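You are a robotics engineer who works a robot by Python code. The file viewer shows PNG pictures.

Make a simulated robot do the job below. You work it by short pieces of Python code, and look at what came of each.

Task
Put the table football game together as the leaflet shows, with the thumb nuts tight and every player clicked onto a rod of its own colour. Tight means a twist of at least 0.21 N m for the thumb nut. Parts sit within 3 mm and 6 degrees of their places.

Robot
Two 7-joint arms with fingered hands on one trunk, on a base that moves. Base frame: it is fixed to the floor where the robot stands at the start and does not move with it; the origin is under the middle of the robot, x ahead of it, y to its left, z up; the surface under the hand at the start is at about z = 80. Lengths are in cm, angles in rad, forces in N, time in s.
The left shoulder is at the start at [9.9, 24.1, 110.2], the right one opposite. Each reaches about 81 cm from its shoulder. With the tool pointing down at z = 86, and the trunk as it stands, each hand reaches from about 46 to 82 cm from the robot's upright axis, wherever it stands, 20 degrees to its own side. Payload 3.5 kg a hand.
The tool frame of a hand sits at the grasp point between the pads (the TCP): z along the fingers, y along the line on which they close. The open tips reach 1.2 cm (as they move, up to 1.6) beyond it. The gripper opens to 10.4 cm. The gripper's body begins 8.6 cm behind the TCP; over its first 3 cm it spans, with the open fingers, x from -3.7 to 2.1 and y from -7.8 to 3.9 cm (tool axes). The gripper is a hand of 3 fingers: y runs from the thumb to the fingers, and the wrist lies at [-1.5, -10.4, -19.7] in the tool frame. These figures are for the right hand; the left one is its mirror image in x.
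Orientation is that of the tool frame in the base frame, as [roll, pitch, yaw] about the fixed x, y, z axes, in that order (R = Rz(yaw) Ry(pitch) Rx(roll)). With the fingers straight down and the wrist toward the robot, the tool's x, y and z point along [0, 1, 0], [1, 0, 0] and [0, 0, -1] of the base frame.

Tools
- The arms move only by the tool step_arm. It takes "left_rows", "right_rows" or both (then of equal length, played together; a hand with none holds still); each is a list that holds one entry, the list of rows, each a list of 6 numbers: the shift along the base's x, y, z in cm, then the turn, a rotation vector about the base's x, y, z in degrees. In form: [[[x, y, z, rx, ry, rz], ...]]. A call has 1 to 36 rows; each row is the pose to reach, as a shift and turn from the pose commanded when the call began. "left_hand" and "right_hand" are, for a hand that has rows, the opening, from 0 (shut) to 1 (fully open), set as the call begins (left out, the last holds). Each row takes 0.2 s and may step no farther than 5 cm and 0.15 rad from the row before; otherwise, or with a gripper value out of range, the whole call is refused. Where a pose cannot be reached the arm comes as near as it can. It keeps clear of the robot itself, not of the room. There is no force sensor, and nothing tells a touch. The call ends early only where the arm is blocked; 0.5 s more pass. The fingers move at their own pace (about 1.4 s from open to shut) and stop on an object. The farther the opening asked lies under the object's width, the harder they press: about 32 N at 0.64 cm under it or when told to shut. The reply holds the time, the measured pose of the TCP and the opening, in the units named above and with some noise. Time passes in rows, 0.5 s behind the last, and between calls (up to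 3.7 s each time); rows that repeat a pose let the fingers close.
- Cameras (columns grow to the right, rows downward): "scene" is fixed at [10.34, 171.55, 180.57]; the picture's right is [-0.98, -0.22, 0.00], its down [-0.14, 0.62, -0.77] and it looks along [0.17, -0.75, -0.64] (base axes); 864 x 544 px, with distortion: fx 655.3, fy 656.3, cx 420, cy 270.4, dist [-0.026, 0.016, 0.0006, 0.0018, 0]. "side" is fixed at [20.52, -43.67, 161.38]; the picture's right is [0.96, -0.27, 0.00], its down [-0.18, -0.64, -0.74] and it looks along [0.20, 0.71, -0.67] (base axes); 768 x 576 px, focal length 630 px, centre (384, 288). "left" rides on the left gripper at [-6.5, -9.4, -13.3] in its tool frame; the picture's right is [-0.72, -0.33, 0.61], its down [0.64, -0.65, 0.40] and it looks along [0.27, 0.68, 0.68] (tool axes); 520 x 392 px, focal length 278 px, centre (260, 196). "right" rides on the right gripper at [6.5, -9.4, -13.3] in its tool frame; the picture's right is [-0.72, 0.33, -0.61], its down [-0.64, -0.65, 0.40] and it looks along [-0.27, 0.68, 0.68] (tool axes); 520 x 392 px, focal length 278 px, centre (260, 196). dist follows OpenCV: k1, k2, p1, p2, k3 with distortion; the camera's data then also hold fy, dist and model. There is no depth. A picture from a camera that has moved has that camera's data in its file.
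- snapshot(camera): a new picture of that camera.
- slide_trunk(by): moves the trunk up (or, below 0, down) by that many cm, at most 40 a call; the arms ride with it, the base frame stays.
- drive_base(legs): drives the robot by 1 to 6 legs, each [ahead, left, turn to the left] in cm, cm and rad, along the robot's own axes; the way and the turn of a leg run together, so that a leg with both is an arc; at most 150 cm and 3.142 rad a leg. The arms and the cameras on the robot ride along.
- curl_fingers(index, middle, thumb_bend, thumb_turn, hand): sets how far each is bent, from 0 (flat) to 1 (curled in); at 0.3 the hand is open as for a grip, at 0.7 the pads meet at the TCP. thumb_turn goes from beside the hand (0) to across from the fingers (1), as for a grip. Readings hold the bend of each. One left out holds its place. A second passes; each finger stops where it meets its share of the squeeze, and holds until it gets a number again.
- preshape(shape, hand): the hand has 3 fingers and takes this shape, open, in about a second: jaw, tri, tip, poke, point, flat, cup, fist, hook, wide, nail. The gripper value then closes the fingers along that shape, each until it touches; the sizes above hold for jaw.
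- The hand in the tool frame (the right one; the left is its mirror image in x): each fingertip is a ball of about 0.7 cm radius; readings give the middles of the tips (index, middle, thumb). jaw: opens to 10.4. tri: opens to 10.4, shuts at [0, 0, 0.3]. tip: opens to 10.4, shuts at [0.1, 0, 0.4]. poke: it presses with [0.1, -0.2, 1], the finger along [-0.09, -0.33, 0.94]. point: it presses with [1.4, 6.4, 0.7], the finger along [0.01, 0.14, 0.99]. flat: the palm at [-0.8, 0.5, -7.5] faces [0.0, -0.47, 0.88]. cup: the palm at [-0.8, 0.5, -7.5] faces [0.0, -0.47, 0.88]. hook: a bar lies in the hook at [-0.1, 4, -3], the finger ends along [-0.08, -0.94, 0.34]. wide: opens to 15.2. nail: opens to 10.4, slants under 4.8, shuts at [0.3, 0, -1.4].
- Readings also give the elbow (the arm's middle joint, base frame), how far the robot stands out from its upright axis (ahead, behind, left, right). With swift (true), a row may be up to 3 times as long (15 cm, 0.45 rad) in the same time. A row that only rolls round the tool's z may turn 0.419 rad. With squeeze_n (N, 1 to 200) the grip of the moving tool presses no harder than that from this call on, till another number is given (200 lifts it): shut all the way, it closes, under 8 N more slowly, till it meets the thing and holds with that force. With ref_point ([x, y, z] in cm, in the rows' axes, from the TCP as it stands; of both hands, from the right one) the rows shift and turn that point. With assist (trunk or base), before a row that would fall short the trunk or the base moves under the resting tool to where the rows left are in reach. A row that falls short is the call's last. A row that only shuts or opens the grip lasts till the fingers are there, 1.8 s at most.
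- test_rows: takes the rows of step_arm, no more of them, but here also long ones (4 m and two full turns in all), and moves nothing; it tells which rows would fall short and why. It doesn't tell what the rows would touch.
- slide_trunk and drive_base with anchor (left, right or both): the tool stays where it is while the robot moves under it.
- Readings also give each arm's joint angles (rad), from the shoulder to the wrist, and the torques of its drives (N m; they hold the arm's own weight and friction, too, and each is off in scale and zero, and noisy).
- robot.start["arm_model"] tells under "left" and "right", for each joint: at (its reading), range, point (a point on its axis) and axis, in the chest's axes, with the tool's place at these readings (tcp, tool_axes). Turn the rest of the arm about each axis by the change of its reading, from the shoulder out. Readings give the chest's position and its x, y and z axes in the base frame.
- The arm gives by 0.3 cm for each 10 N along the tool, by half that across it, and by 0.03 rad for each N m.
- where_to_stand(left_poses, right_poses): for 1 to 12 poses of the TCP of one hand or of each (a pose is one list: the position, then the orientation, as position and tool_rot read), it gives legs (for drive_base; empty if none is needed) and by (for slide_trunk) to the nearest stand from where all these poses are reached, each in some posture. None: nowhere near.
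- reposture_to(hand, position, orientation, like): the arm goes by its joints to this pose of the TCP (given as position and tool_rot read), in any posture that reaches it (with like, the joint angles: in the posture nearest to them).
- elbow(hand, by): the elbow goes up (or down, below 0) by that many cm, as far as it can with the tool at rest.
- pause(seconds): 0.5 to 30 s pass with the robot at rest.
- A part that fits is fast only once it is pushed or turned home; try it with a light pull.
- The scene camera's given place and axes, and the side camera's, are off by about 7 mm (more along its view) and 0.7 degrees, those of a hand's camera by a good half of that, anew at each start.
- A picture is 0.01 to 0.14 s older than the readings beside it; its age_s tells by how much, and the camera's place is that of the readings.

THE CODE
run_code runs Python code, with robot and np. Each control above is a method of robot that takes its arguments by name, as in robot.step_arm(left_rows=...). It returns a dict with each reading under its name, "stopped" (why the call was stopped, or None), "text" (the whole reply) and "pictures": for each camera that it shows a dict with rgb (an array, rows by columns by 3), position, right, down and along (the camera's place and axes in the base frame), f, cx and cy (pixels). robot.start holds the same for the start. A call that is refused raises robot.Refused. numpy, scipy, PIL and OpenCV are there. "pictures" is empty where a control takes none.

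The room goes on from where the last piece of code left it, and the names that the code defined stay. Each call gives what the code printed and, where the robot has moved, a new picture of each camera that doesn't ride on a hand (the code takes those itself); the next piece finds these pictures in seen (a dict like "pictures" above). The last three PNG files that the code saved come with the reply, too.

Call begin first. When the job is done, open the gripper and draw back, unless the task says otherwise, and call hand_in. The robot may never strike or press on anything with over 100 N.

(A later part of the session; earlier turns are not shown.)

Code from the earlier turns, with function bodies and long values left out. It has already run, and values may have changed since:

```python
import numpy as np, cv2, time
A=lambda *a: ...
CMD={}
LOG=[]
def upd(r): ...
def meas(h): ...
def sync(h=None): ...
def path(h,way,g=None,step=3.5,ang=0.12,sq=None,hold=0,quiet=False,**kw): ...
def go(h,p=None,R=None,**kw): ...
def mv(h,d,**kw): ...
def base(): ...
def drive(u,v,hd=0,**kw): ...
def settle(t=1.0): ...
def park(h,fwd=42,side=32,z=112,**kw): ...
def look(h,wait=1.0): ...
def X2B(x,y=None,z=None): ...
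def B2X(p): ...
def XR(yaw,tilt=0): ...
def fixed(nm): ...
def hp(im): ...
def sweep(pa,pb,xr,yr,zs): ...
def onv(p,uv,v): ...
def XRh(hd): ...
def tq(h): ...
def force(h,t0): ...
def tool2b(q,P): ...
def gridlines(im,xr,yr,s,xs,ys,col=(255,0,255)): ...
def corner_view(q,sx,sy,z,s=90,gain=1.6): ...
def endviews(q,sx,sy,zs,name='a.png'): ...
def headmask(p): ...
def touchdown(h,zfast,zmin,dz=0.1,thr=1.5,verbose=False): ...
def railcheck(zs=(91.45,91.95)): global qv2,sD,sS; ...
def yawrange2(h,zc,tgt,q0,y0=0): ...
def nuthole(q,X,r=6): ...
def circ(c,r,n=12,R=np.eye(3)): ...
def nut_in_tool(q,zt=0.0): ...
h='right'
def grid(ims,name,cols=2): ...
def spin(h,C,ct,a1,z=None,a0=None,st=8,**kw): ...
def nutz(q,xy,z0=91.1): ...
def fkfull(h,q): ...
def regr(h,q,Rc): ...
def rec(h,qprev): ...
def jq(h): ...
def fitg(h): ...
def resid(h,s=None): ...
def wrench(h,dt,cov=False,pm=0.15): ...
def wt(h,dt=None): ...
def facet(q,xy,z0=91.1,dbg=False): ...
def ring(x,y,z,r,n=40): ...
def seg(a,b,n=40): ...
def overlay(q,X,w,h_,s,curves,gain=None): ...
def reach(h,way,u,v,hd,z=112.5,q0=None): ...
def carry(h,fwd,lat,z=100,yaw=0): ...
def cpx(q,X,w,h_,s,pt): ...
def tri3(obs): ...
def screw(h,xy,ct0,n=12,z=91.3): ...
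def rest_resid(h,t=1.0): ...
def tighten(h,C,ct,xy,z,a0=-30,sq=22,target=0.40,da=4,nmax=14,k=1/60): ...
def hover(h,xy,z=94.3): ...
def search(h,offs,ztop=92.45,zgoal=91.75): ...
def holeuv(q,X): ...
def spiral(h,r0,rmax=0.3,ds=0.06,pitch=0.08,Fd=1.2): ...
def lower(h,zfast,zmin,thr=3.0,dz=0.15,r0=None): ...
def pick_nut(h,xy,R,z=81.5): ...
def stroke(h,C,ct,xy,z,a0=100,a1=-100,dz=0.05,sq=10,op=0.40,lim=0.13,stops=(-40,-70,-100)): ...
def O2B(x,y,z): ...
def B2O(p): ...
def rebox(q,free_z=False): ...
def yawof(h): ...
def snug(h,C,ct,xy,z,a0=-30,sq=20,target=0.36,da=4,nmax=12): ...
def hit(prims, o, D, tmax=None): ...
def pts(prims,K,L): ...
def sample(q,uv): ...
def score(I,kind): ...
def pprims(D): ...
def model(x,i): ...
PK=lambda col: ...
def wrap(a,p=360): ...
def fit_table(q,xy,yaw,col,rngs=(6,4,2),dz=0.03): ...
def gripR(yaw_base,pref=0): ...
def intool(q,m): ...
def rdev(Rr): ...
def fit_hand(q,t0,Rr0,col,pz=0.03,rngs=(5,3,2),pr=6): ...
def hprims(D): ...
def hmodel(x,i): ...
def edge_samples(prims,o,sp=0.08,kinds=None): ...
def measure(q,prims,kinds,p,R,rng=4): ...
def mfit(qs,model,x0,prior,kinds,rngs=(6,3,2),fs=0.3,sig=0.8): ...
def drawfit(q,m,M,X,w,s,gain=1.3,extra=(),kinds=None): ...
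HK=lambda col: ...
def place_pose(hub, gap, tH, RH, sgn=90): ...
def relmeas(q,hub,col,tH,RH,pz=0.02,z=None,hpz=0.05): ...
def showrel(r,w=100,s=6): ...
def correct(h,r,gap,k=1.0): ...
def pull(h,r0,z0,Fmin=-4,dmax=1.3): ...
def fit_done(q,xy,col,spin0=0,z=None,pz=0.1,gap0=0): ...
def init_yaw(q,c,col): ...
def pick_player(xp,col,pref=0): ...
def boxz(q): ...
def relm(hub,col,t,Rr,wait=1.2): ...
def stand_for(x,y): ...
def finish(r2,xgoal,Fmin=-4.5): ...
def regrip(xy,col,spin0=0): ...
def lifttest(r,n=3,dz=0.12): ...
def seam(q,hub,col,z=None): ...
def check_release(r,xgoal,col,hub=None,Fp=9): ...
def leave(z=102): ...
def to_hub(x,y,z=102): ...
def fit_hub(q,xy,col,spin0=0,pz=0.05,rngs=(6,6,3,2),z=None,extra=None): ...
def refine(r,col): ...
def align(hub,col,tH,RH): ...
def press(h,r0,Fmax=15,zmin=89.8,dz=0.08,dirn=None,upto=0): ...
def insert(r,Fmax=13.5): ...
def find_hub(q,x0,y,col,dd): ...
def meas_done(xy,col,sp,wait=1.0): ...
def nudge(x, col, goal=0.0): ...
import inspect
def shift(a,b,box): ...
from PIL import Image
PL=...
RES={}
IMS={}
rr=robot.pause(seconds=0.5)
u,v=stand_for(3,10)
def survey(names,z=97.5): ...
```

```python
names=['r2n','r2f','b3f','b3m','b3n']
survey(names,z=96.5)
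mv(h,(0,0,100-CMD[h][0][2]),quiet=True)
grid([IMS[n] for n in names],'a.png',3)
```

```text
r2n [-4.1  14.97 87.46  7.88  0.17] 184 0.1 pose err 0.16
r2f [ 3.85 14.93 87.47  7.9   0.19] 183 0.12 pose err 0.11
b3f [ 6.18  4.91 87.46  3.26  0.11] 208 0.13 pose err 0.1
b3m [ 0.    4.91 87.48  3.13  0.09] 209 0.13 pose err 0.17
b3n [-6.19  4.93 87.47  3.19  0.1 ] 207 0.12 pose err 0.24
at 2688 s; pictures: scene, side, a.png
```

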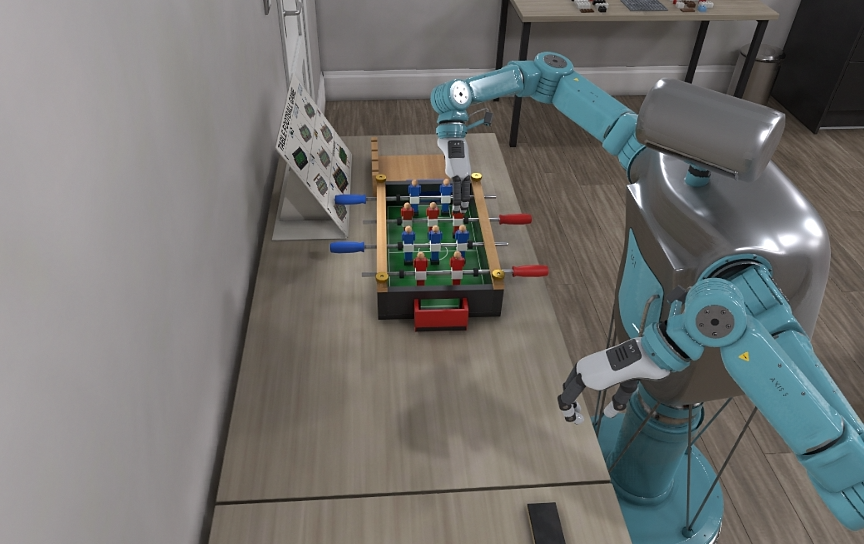

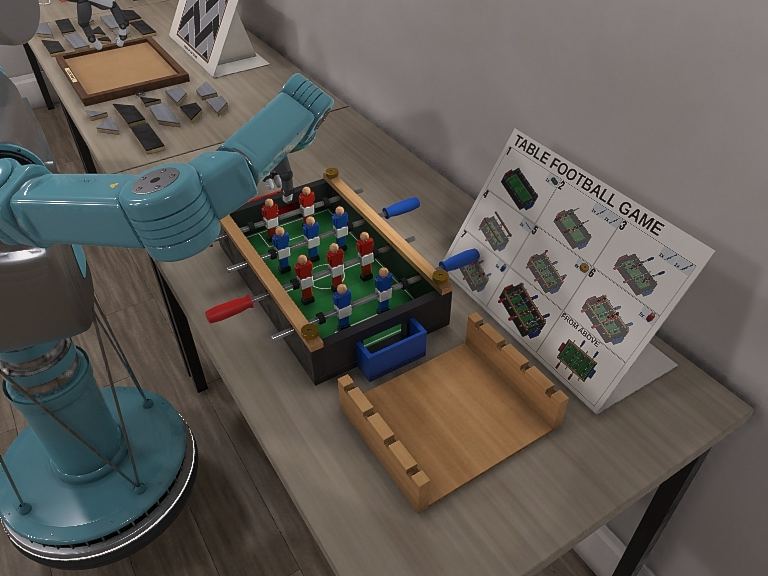

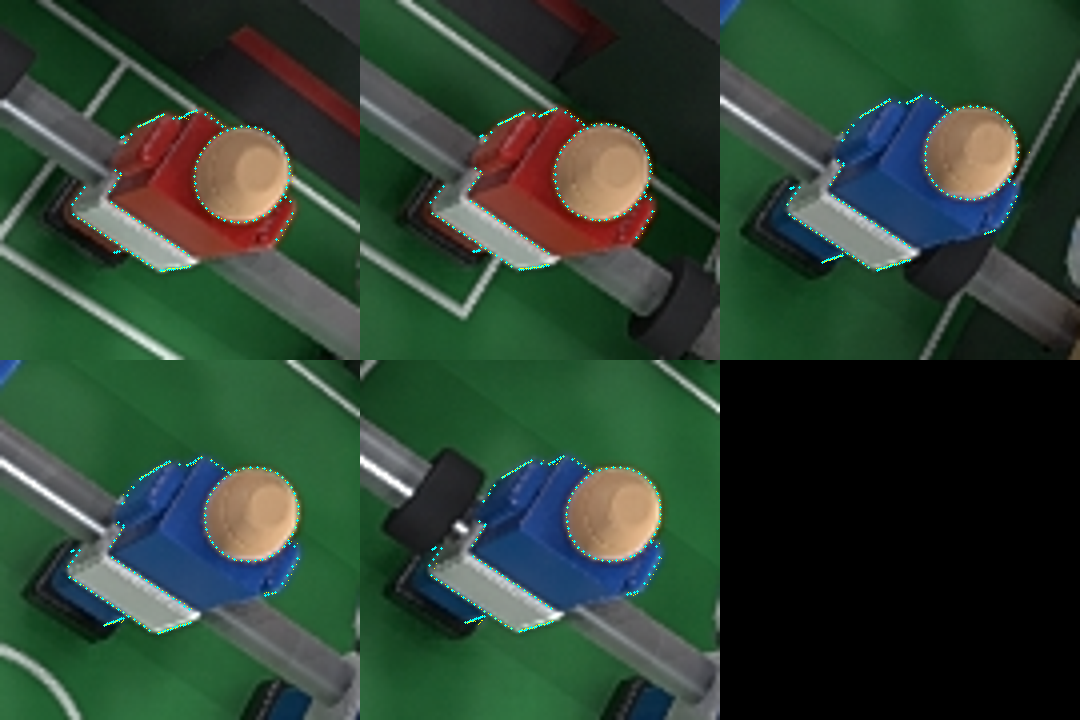

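```python
xa=nudge(np.r_[-4.1,15.0,87.46,7.9,0.1],'red',goal=0.3)
mv(h,(0,0,98-CMD[h][0][2]),quiet=True)
print(np.linalg.norm(meas(h)[0]-CMD[h][0]))
```

```text
0.7 [-4.09 14.98 87.45  7.79  0.07] 167
0.82 [-4.08 14.98 87.45  7.67  0.05] 175
0.94 [-4.06 14.99 87.45  7.64  0.06] 171
1.06 [-4.07 14.99 87.47  6.9   0.08] 164
1.18 [-4.07 15.01 87.46  5.18  0.06] 157
1.3 [-4.08 15.02 87.46  3.6   0.05] 167
1.42 [-4.09 15.02 87.47  2.19  0.04] 162
1.49 [-4.09 15.04 87.41  0.45  0.04] 176
after [-4.08 14.96 87.46  7.78  0.12] 172
0.39830748077203026
at 2704 s; pictures: scene, side, a.png
```

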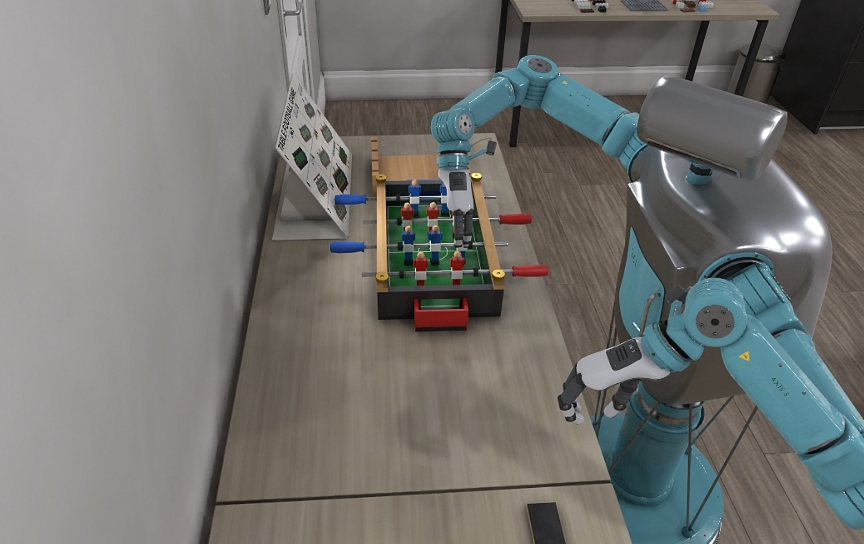

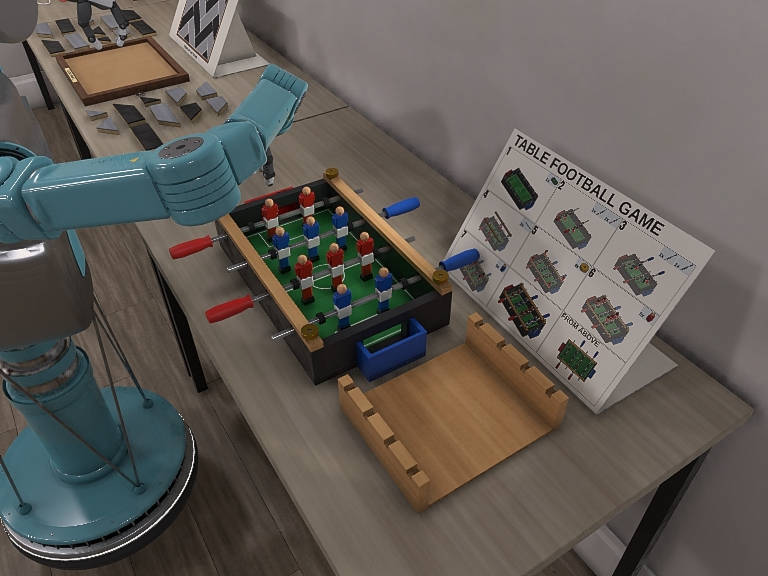

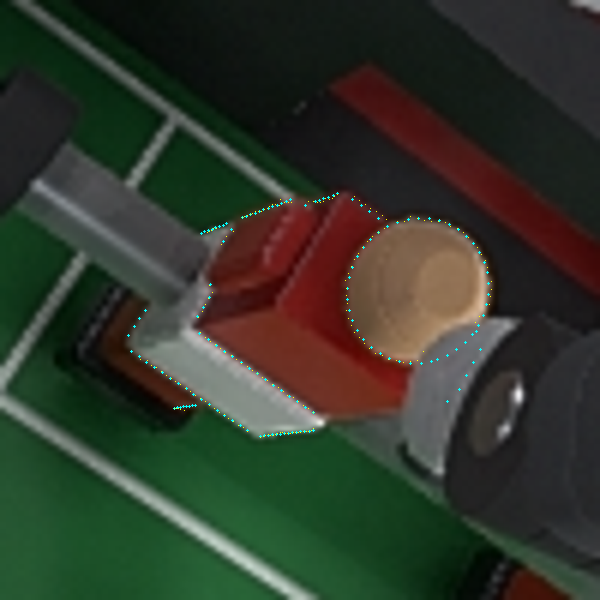

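```python
sync()
xa=nudge(np.r_[-4.1,15.0,87.46,7.8,0.1],'red',goal=-2.6)
mv(h,(0,0,97-CMD[h][0][2]),quiet=True)
settle(6.0)
x,dd,inf,m,kinds,q=meas_done(xa[:2],'red',xa[3],1.0);print(x-np.r_[dd,0,0],inf['n'])
```

```text
0.7 [-4.08 14.97 87.45  7.67  0.05] 191
0.82 [-4.07 14.97 87.46  7.82  0.09] 187
0.94 [-4.08 14.97 87.46  7.73  0.07] 182
1.06 [-4.08 14.97 87.47  6.95  0.06] 183
1.18 [-4.07 14.98 87.47  4.79  0.06] 184
1.3 [-4.07 15.   87.48  3.21  0.06] 191
1.42 [-4.07 15.02 87.45  0.73  0.06] 193
1.54 [-4.06 15.03 87.44 -0.46  0.05] 194
1.61 [-4.05 15.03 87.44 -0.65  0.05] 192
1.68 [-4.06 15.03 87.45 -2.41  0.03] 192
after [-4.26 15.05 87.47 -2.38  0.07] 199
[-4.09 15.01 87.48 -2.14  0.09] 204
at 2728 s; pictures: scene, side, a.png
```

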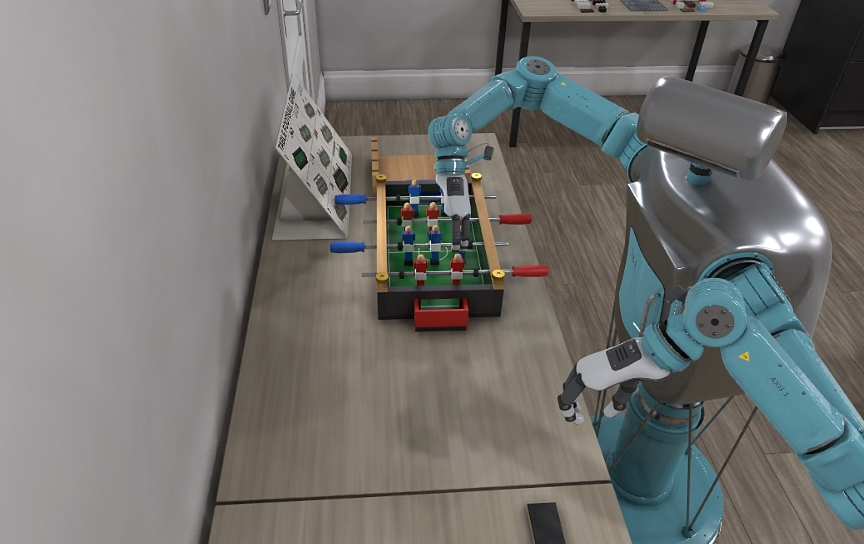

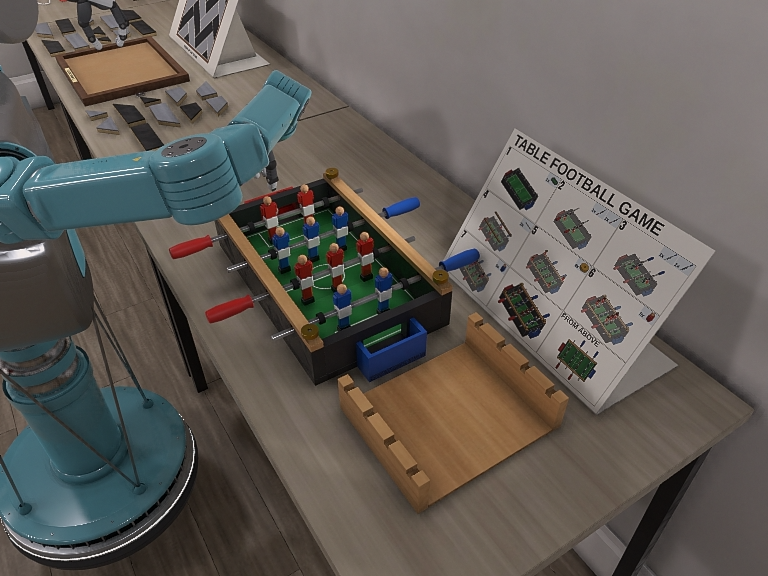

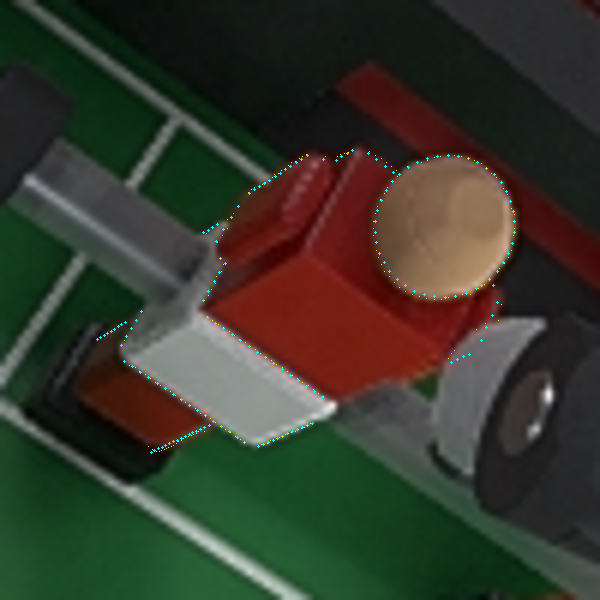

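```python
names=['r2f','b3m','r3f','r3m','r3n']
sync()
survey(names,z=96.5)
mv(h,(0,0,101-CMD[h][0][2]),quiet=True)
grid([IMS[n] for n in names],'a.png',3)
```

```text
r2f [ 3.91 14.98 87.49 -2.07  0.09] 214 0.18 pose err 0.31
b3m [-0.02  4.9  87.48  3.82  0.1 ] 206 0.13 pose err 0.13
r3f [ 6.09 -4.97 87.45 -1.02  0.13] 214 0.21 pose err 0.36
r3m [-0.05 -4.99 87.43 -1.44  0.07] 213 0.19 pose err 0.16
r3n [-6.28 -5.04 87.52 -1.29  0.13] 213 0.19 pose err 0.16
at 2741 s; pictures: scene, side, a.png
```

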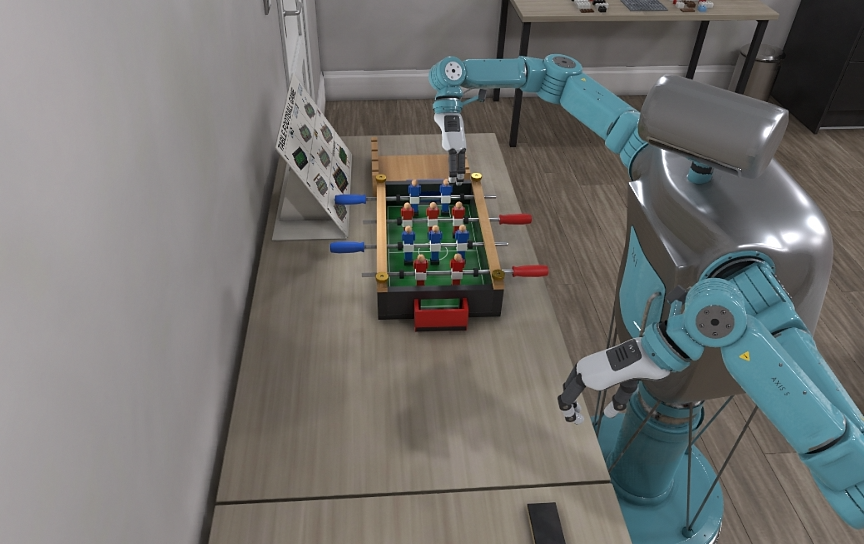

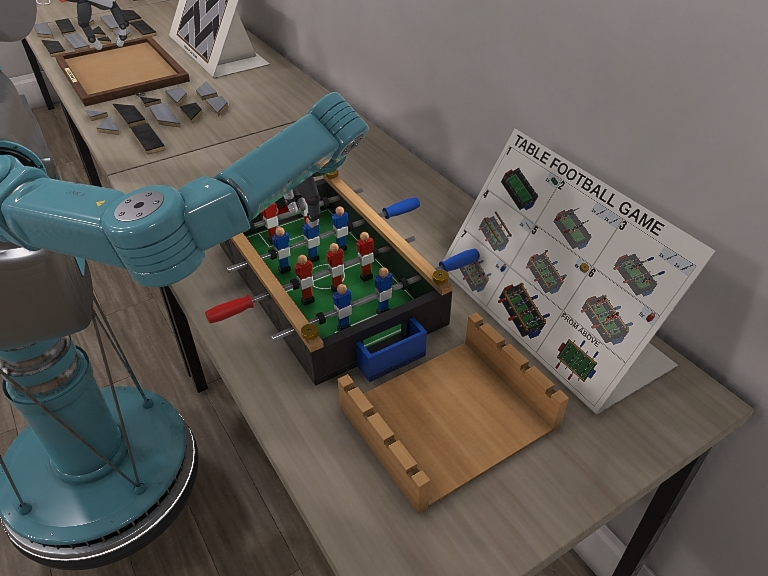

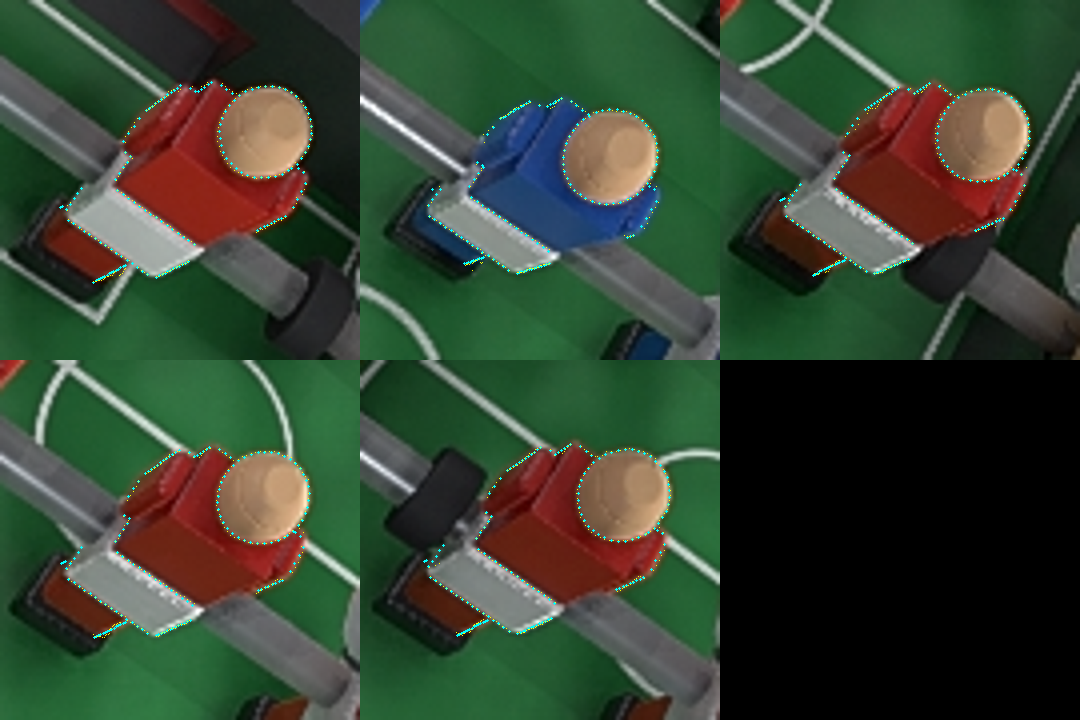

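```python
sync()
go(h,X2B(0,5,99),XR(90),step=2.5,quiet=True)
xb=nudge(np.r_[0,4.95,87.46,3.8,0.1],'blue',goal=-7.4)
print(np.linalg.norm(meas(h)[0]-CMD[h][0]))
```

```text
0.7 [ 0.01  4.94 87.42  3.53  0.04] 215
0.82 [ 0.01  4.94 87.44  3.51  0.05] 206
0.94 [ 0.03  4.93 87.43  3.48  0.03] 203
1.06 [ 0.02  4.94 87.42  3.43  0.03] 200
1.18 [ 0.02  4.94 87.44  3.44  0.03] 198
1.3 [ 0.01  4.94 87.45  2.41  0.04] 198
1.42 [ 0.02  4.96 87.43  0.37  0.04] 205
1.54 [ 0.02  5.02 87.44 -7.04  0.02] 206
after [ 0.    5.   87.45 -6.87  0.04] 236
0.2473128363405803
at 2757 s; pictures: scene, side, a.png
```

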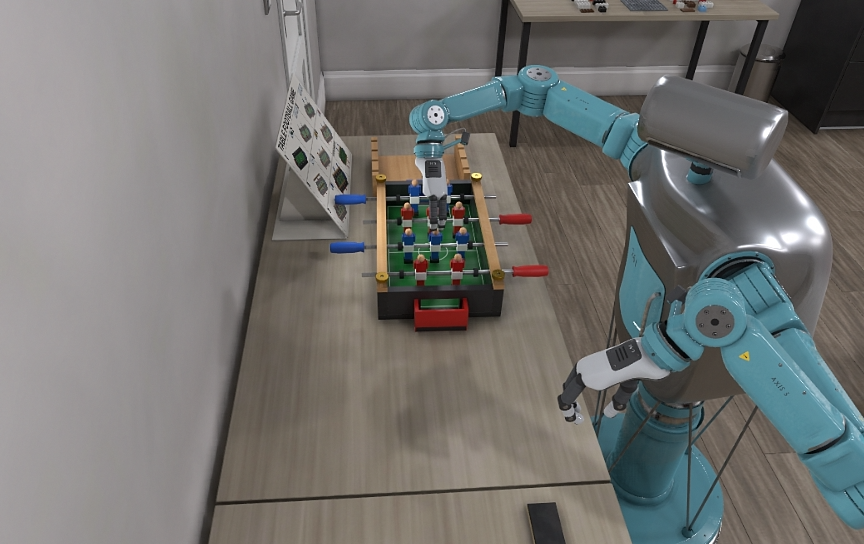

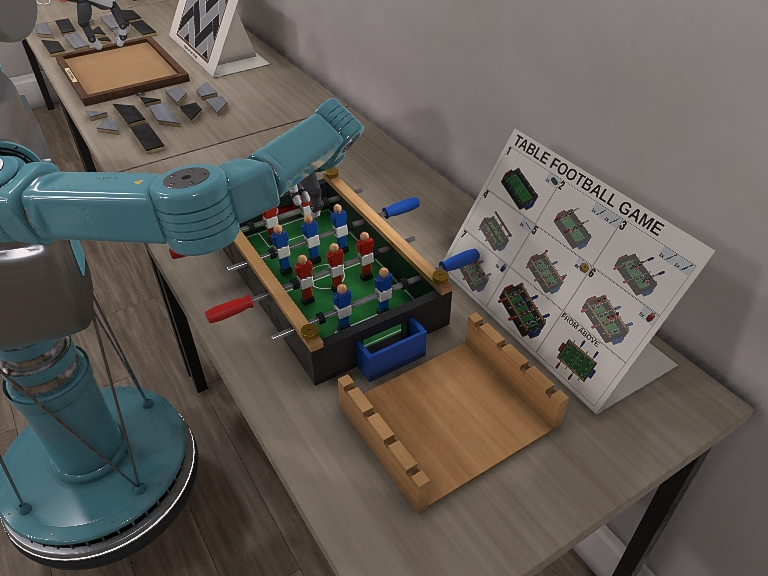

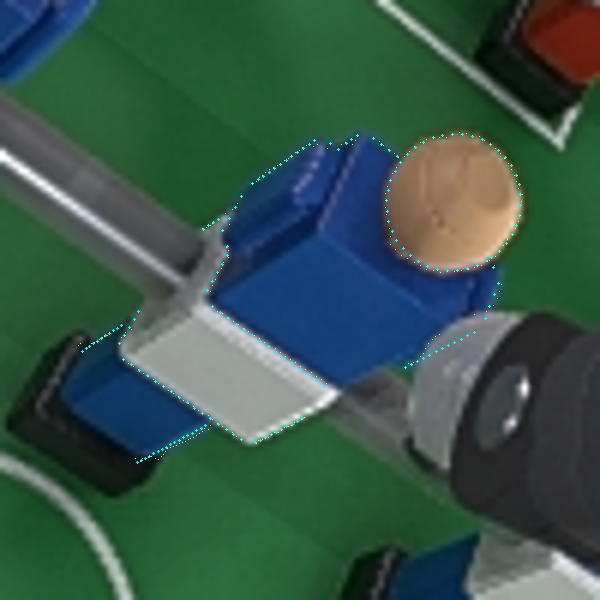

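```python
xb=nudge(np.r_[0,5.0,87.46,-7.0,0.1],'blue',goal=1.0)
mv(h,(0,0,97-CMD[h][0][2]),quiet=True)
settle(5.0)
x,dd,inf,m,kinds,q=meas_done(xb[:2],'blue',xb[3],1.0);print(x-np.r_[dd,0,0],inf['n'])
```

```text
0.7 [ 0.04  5.03 87.4  -6.92  0.02] 238
0.82 [ 0.03  5.03 87.42 -6.74  0.04] 230
0.94 [ 0.02  5.04 87.41 -6.89  0.03] 235
1.06 [ 0.01  5.03 87.41 -5.4   0.05] 238
1.18 [ 0.02  5.   87.43 -3.54  0.03] 245
1.3 [ 0.02  5.   87.42 -1.99  0.03] 250
1.42 [ 0.01  4.95 87.43  4.11  0.04] 227
after [-0.01  4.9  87.47  4.27  0.08] 210
[ 0.01  4.91 87.44  4.14  0.08] 217
at 2776 s; pictures: scene, side, a.png
```

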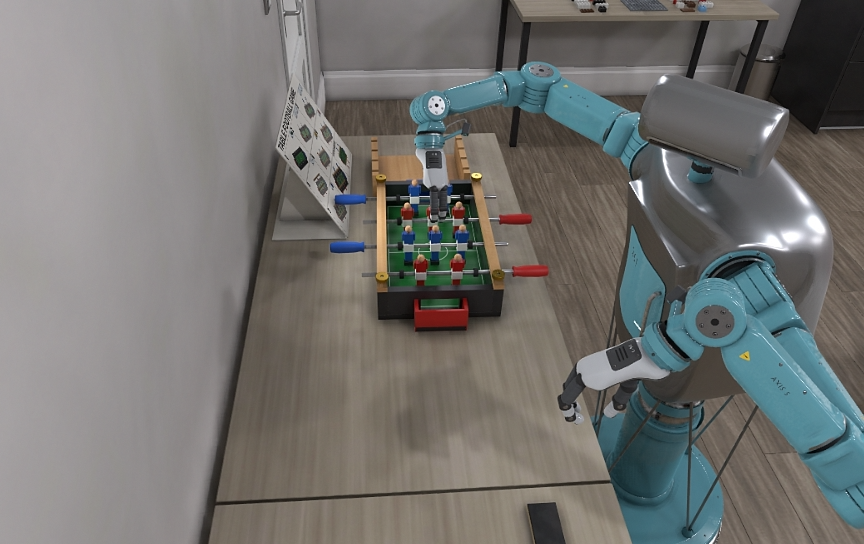

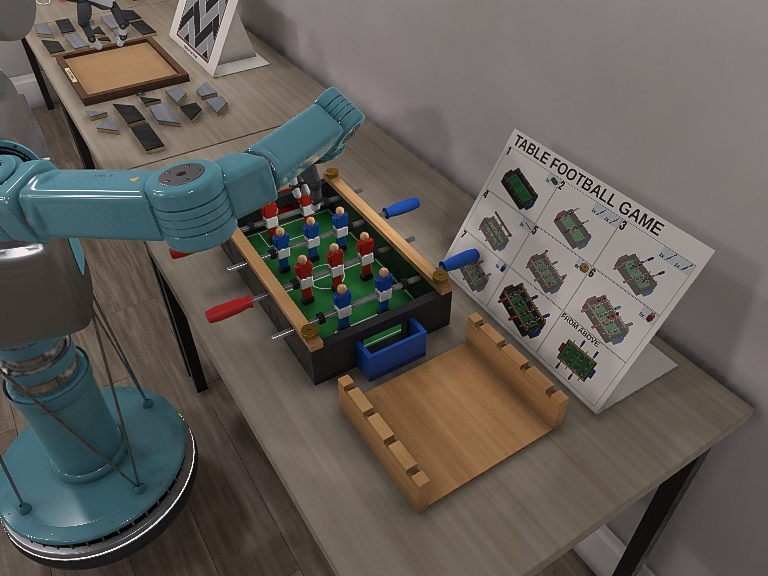

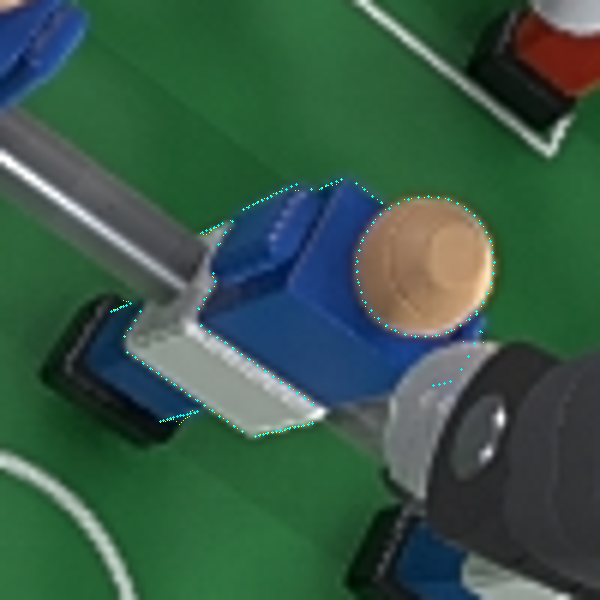

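```python
sync()
xb=nudge(np.r_[0,4.95,87.46,4.1,0.1],'blue',goal=-5.0)
xb=nudge(np.r_[0,5.0,87.46,-7.0,0.1],'blue',goal=-9.7)
print(xb)
```

```text
0.7 [ 0.03  4.93 87.43  4.04  0.04] 199
0.82 [ 0.02  4.94 87.43  3.96  0.05] 202
0.94 [ 0.02  4.94 87.43  3.79  0.03] 195
1.06 [ 0.    4.93 87.46  3.62  0.03] 199
1.18 [ 0.03  4.98 87.43 -2.33  0.02] 209
1.3 [ 0.02  5.02 87.44 -7.28  0.01] 211
after [-0.    5.   87.47 -7.02  0.04] 222
0.7 [ 0.03  5.01 87.44 -7.19  0.02] 216
0.82 [ 0.02  5.01 87.43 -7.17  0.01] 211
0.94 [ 0.    5.02 87.45 -7.31  0.01] 208
1.01 [ 0.02  5.02 87.43 -7.2   0.01] 207
1.13 [ 0.02  5.02 87.42 -8.08  0.01] 215
1.2 [ 0.02  5.02 87.42 -8.19  0.01] 217
1.27 [  0.02   5.02  87.43 -10.05   0.02] 211
after [ 0.    4.98 87.46 -7.15  0.02] 225
[-0.09  4.96 87.43 -7.15  0.02]
at 2800 s; pictures: scene, side, a.png
```

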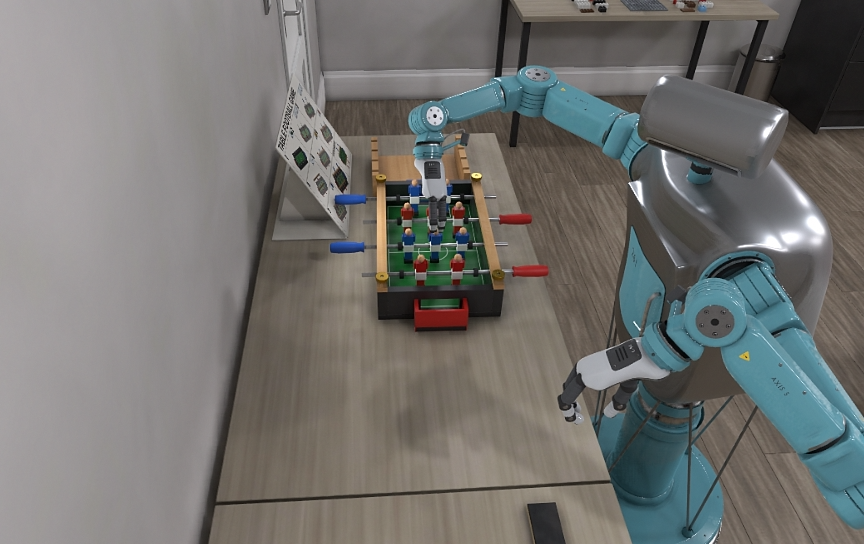

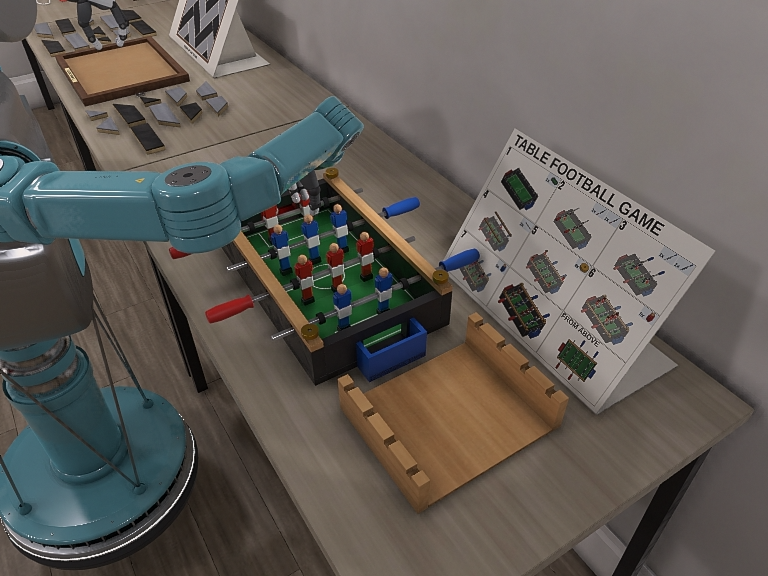

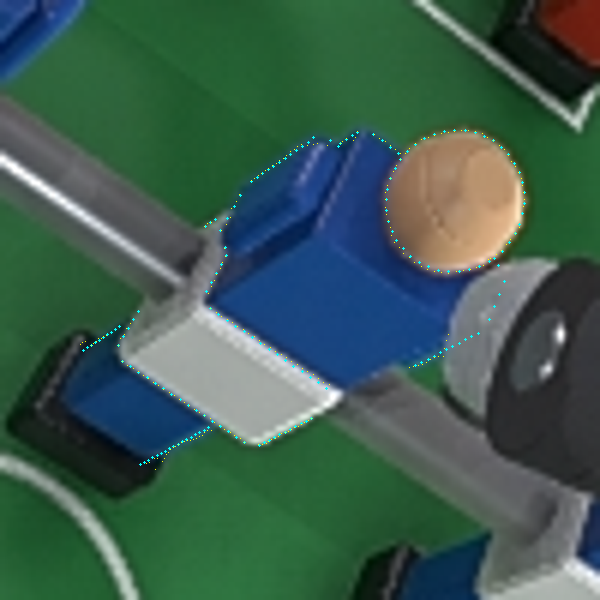

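```python
sync()
xb=nudge(np.r_[0,5.0,87.46,-7.0,0.1],'blue',goal=1.0)
mv(h,(0,0,97-CMD[h][0][2]),quiet=True)
settle(5.0)
x,dd,inf,m,kinds,q=meas_done(xb[:2],'blue',xb[3],1.0);print(x-np.r_[dd,0,0],inf['n'])
```

```text
0.7 [ 0.    5.01 87.41 -7.02  0.03] 233
0.82 [ 0.02  5.01 87.4  -7.06  0.02] 240
0.94 [ 0.02  5.01 87.41 -7.07  0.02] 235
1.06 [ 0.02  5.01 87.41 -6.86  0.02] 242
1.18 [ 0.03  5.01 87.39 -5.39  0.03] 246
1.3 [ 0.02  4.97 87.42 -3.67  0.03] 249
1.42 [ 0.01  4.97 87.45 -2.25  0.03] 249
1.54 [-0.01  4.93 87.44  1.71  0.04] 230
after [-0.01  4.9  87.48  1.71  0.07] 213
[-0.01  4.91 87.47  1.72  0.1 ] 221
at 2820 s; pictures: scene, side, a.png
```

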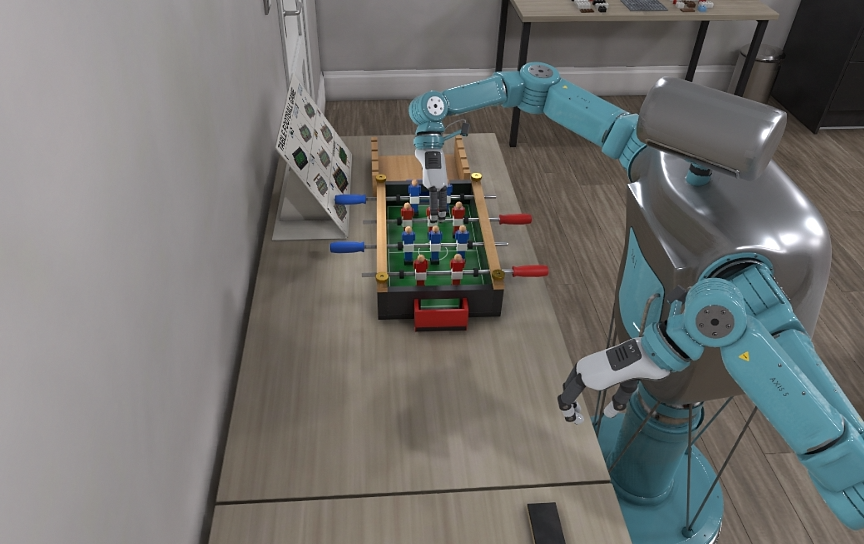

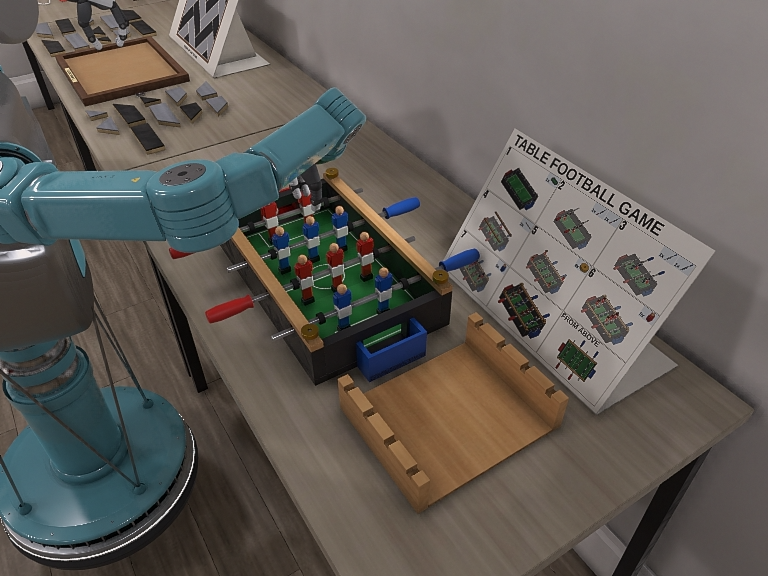

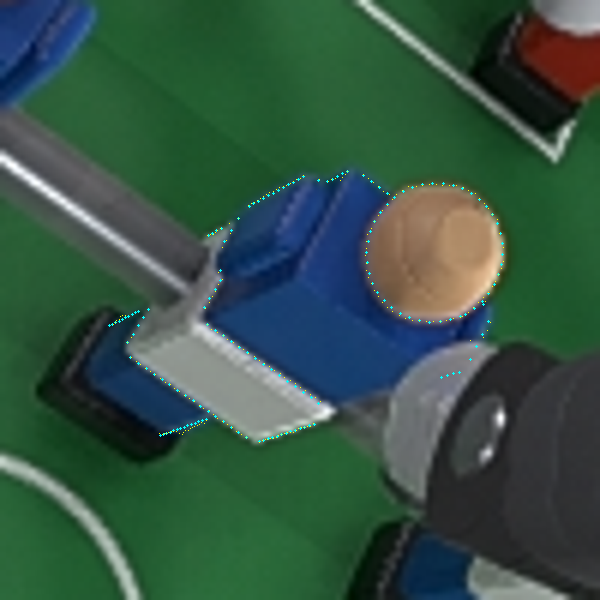

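```python
sync()
mv(h,(0,0,104-CMD[h][0][2]),step=2,quiet=True)
print(meas(h)[0],CMD[h][0])
go(h,X2B(-3,2,106),XR(90),step=2.5,quiet=True);sync()
leave(z=106);sync()
print(B2X(meas(h)[0]),yawof(h),base())
q=look(h,1.0)
Image.fromarray(q['rgb']).resize((1040,784),Image.BICUBIC).save('a.png')
```

```text
[ 32.62  53.25 104.23] [ 32.59  53.22 104.  ]
[  0.05   8.87 106.08] 0.7887587157715834 (array([-6.89, 67.4 ]), np.float64(-0.5852943977977034))
at 2828 s; pictures: scene, side, a.png
```

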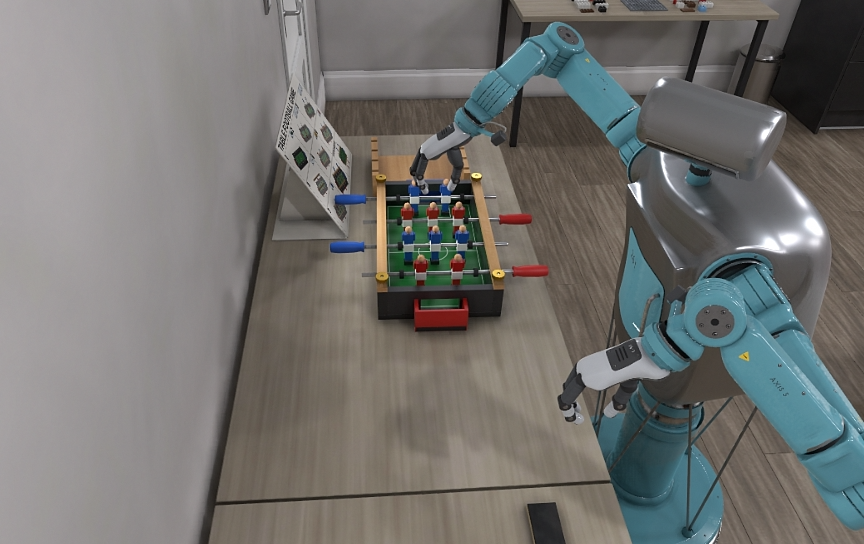

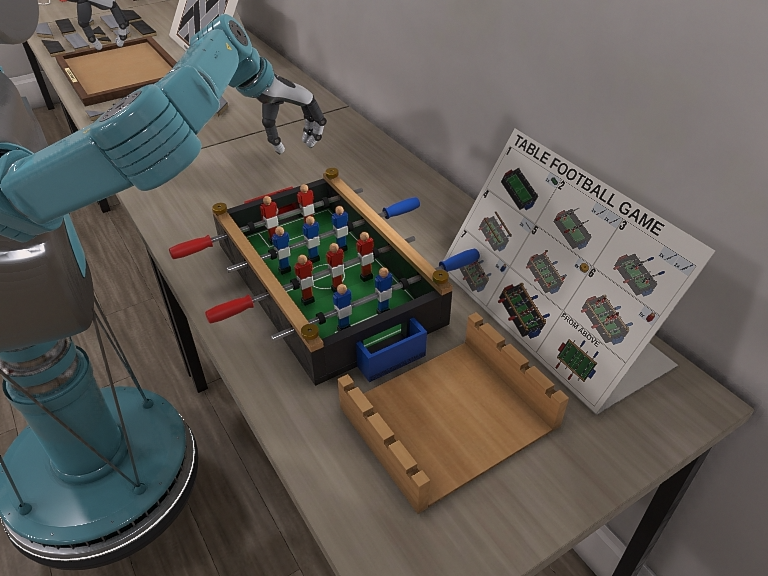

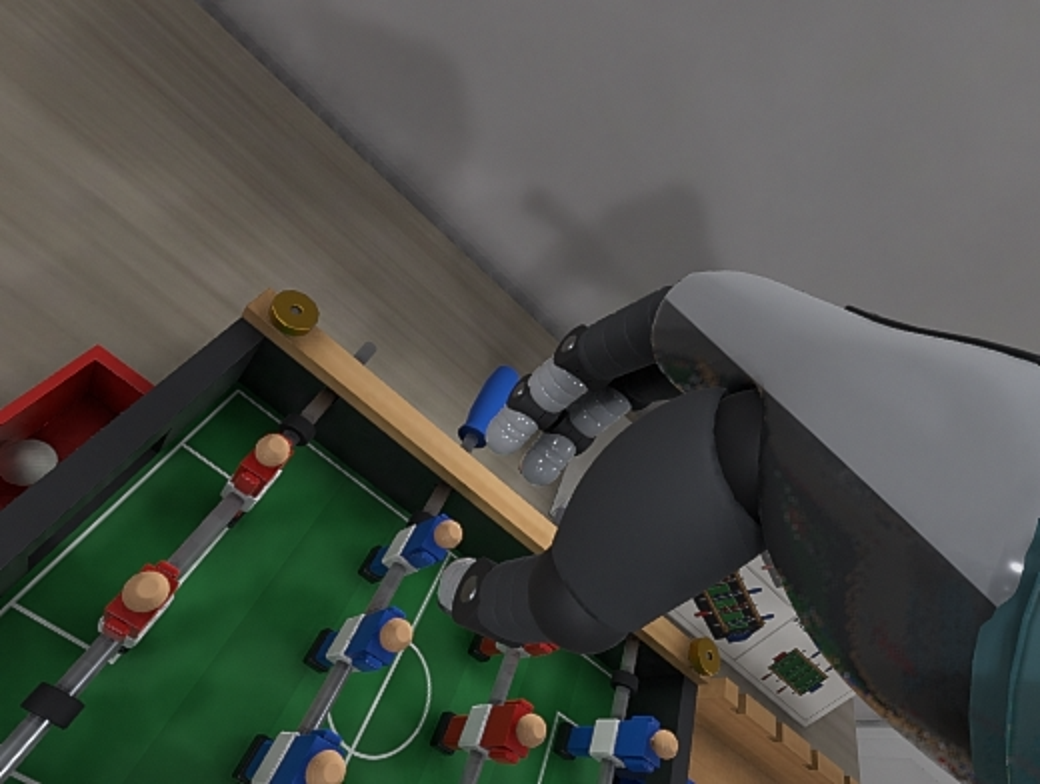

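```python
drive(-17,67,0)
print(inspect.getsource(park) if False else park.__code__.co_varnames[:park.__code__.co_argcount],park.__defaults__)
carry(h,42,-28,z=108,yaw=0);sync()
z6=[[[0,0,0,0,0,0]]*3]
rr=upd(robot.step_arm(left_rows=z6,right_rows=z6,left_hand=1.0,right_hand=1.0));print(rr['stopped'],rr['left_gripper_width'],rr['right_gripper_width'])
print(B2X(meas('right')[0]),B2X(meas('left')[0]))
settle(3.0)
s=fixed('side');c=fixed('scene')
a=Image.fromarray(s['rgb']).crop((160,150,500,400)).resize((1360,1000),Image.LANCZOS);a.save('a.png')
b=Image.fromarray(c['rgb']).crop((320,160,560,340)).resize((1200,900),Image.LANCZOS);b.save('b.png')
Image.fromarray(s['rgb']).crop((480,265,640,400)).resize((1120,945),Image.LANCZOS).save('c.png')
```

```text
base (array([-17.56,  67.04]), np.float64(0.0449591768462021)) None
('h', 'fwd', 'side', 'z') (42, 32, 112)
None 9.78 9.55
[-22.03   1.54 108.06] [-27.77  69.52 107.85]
at 2841 s; pictures: scene, side, a.png, b.png, c.png
```

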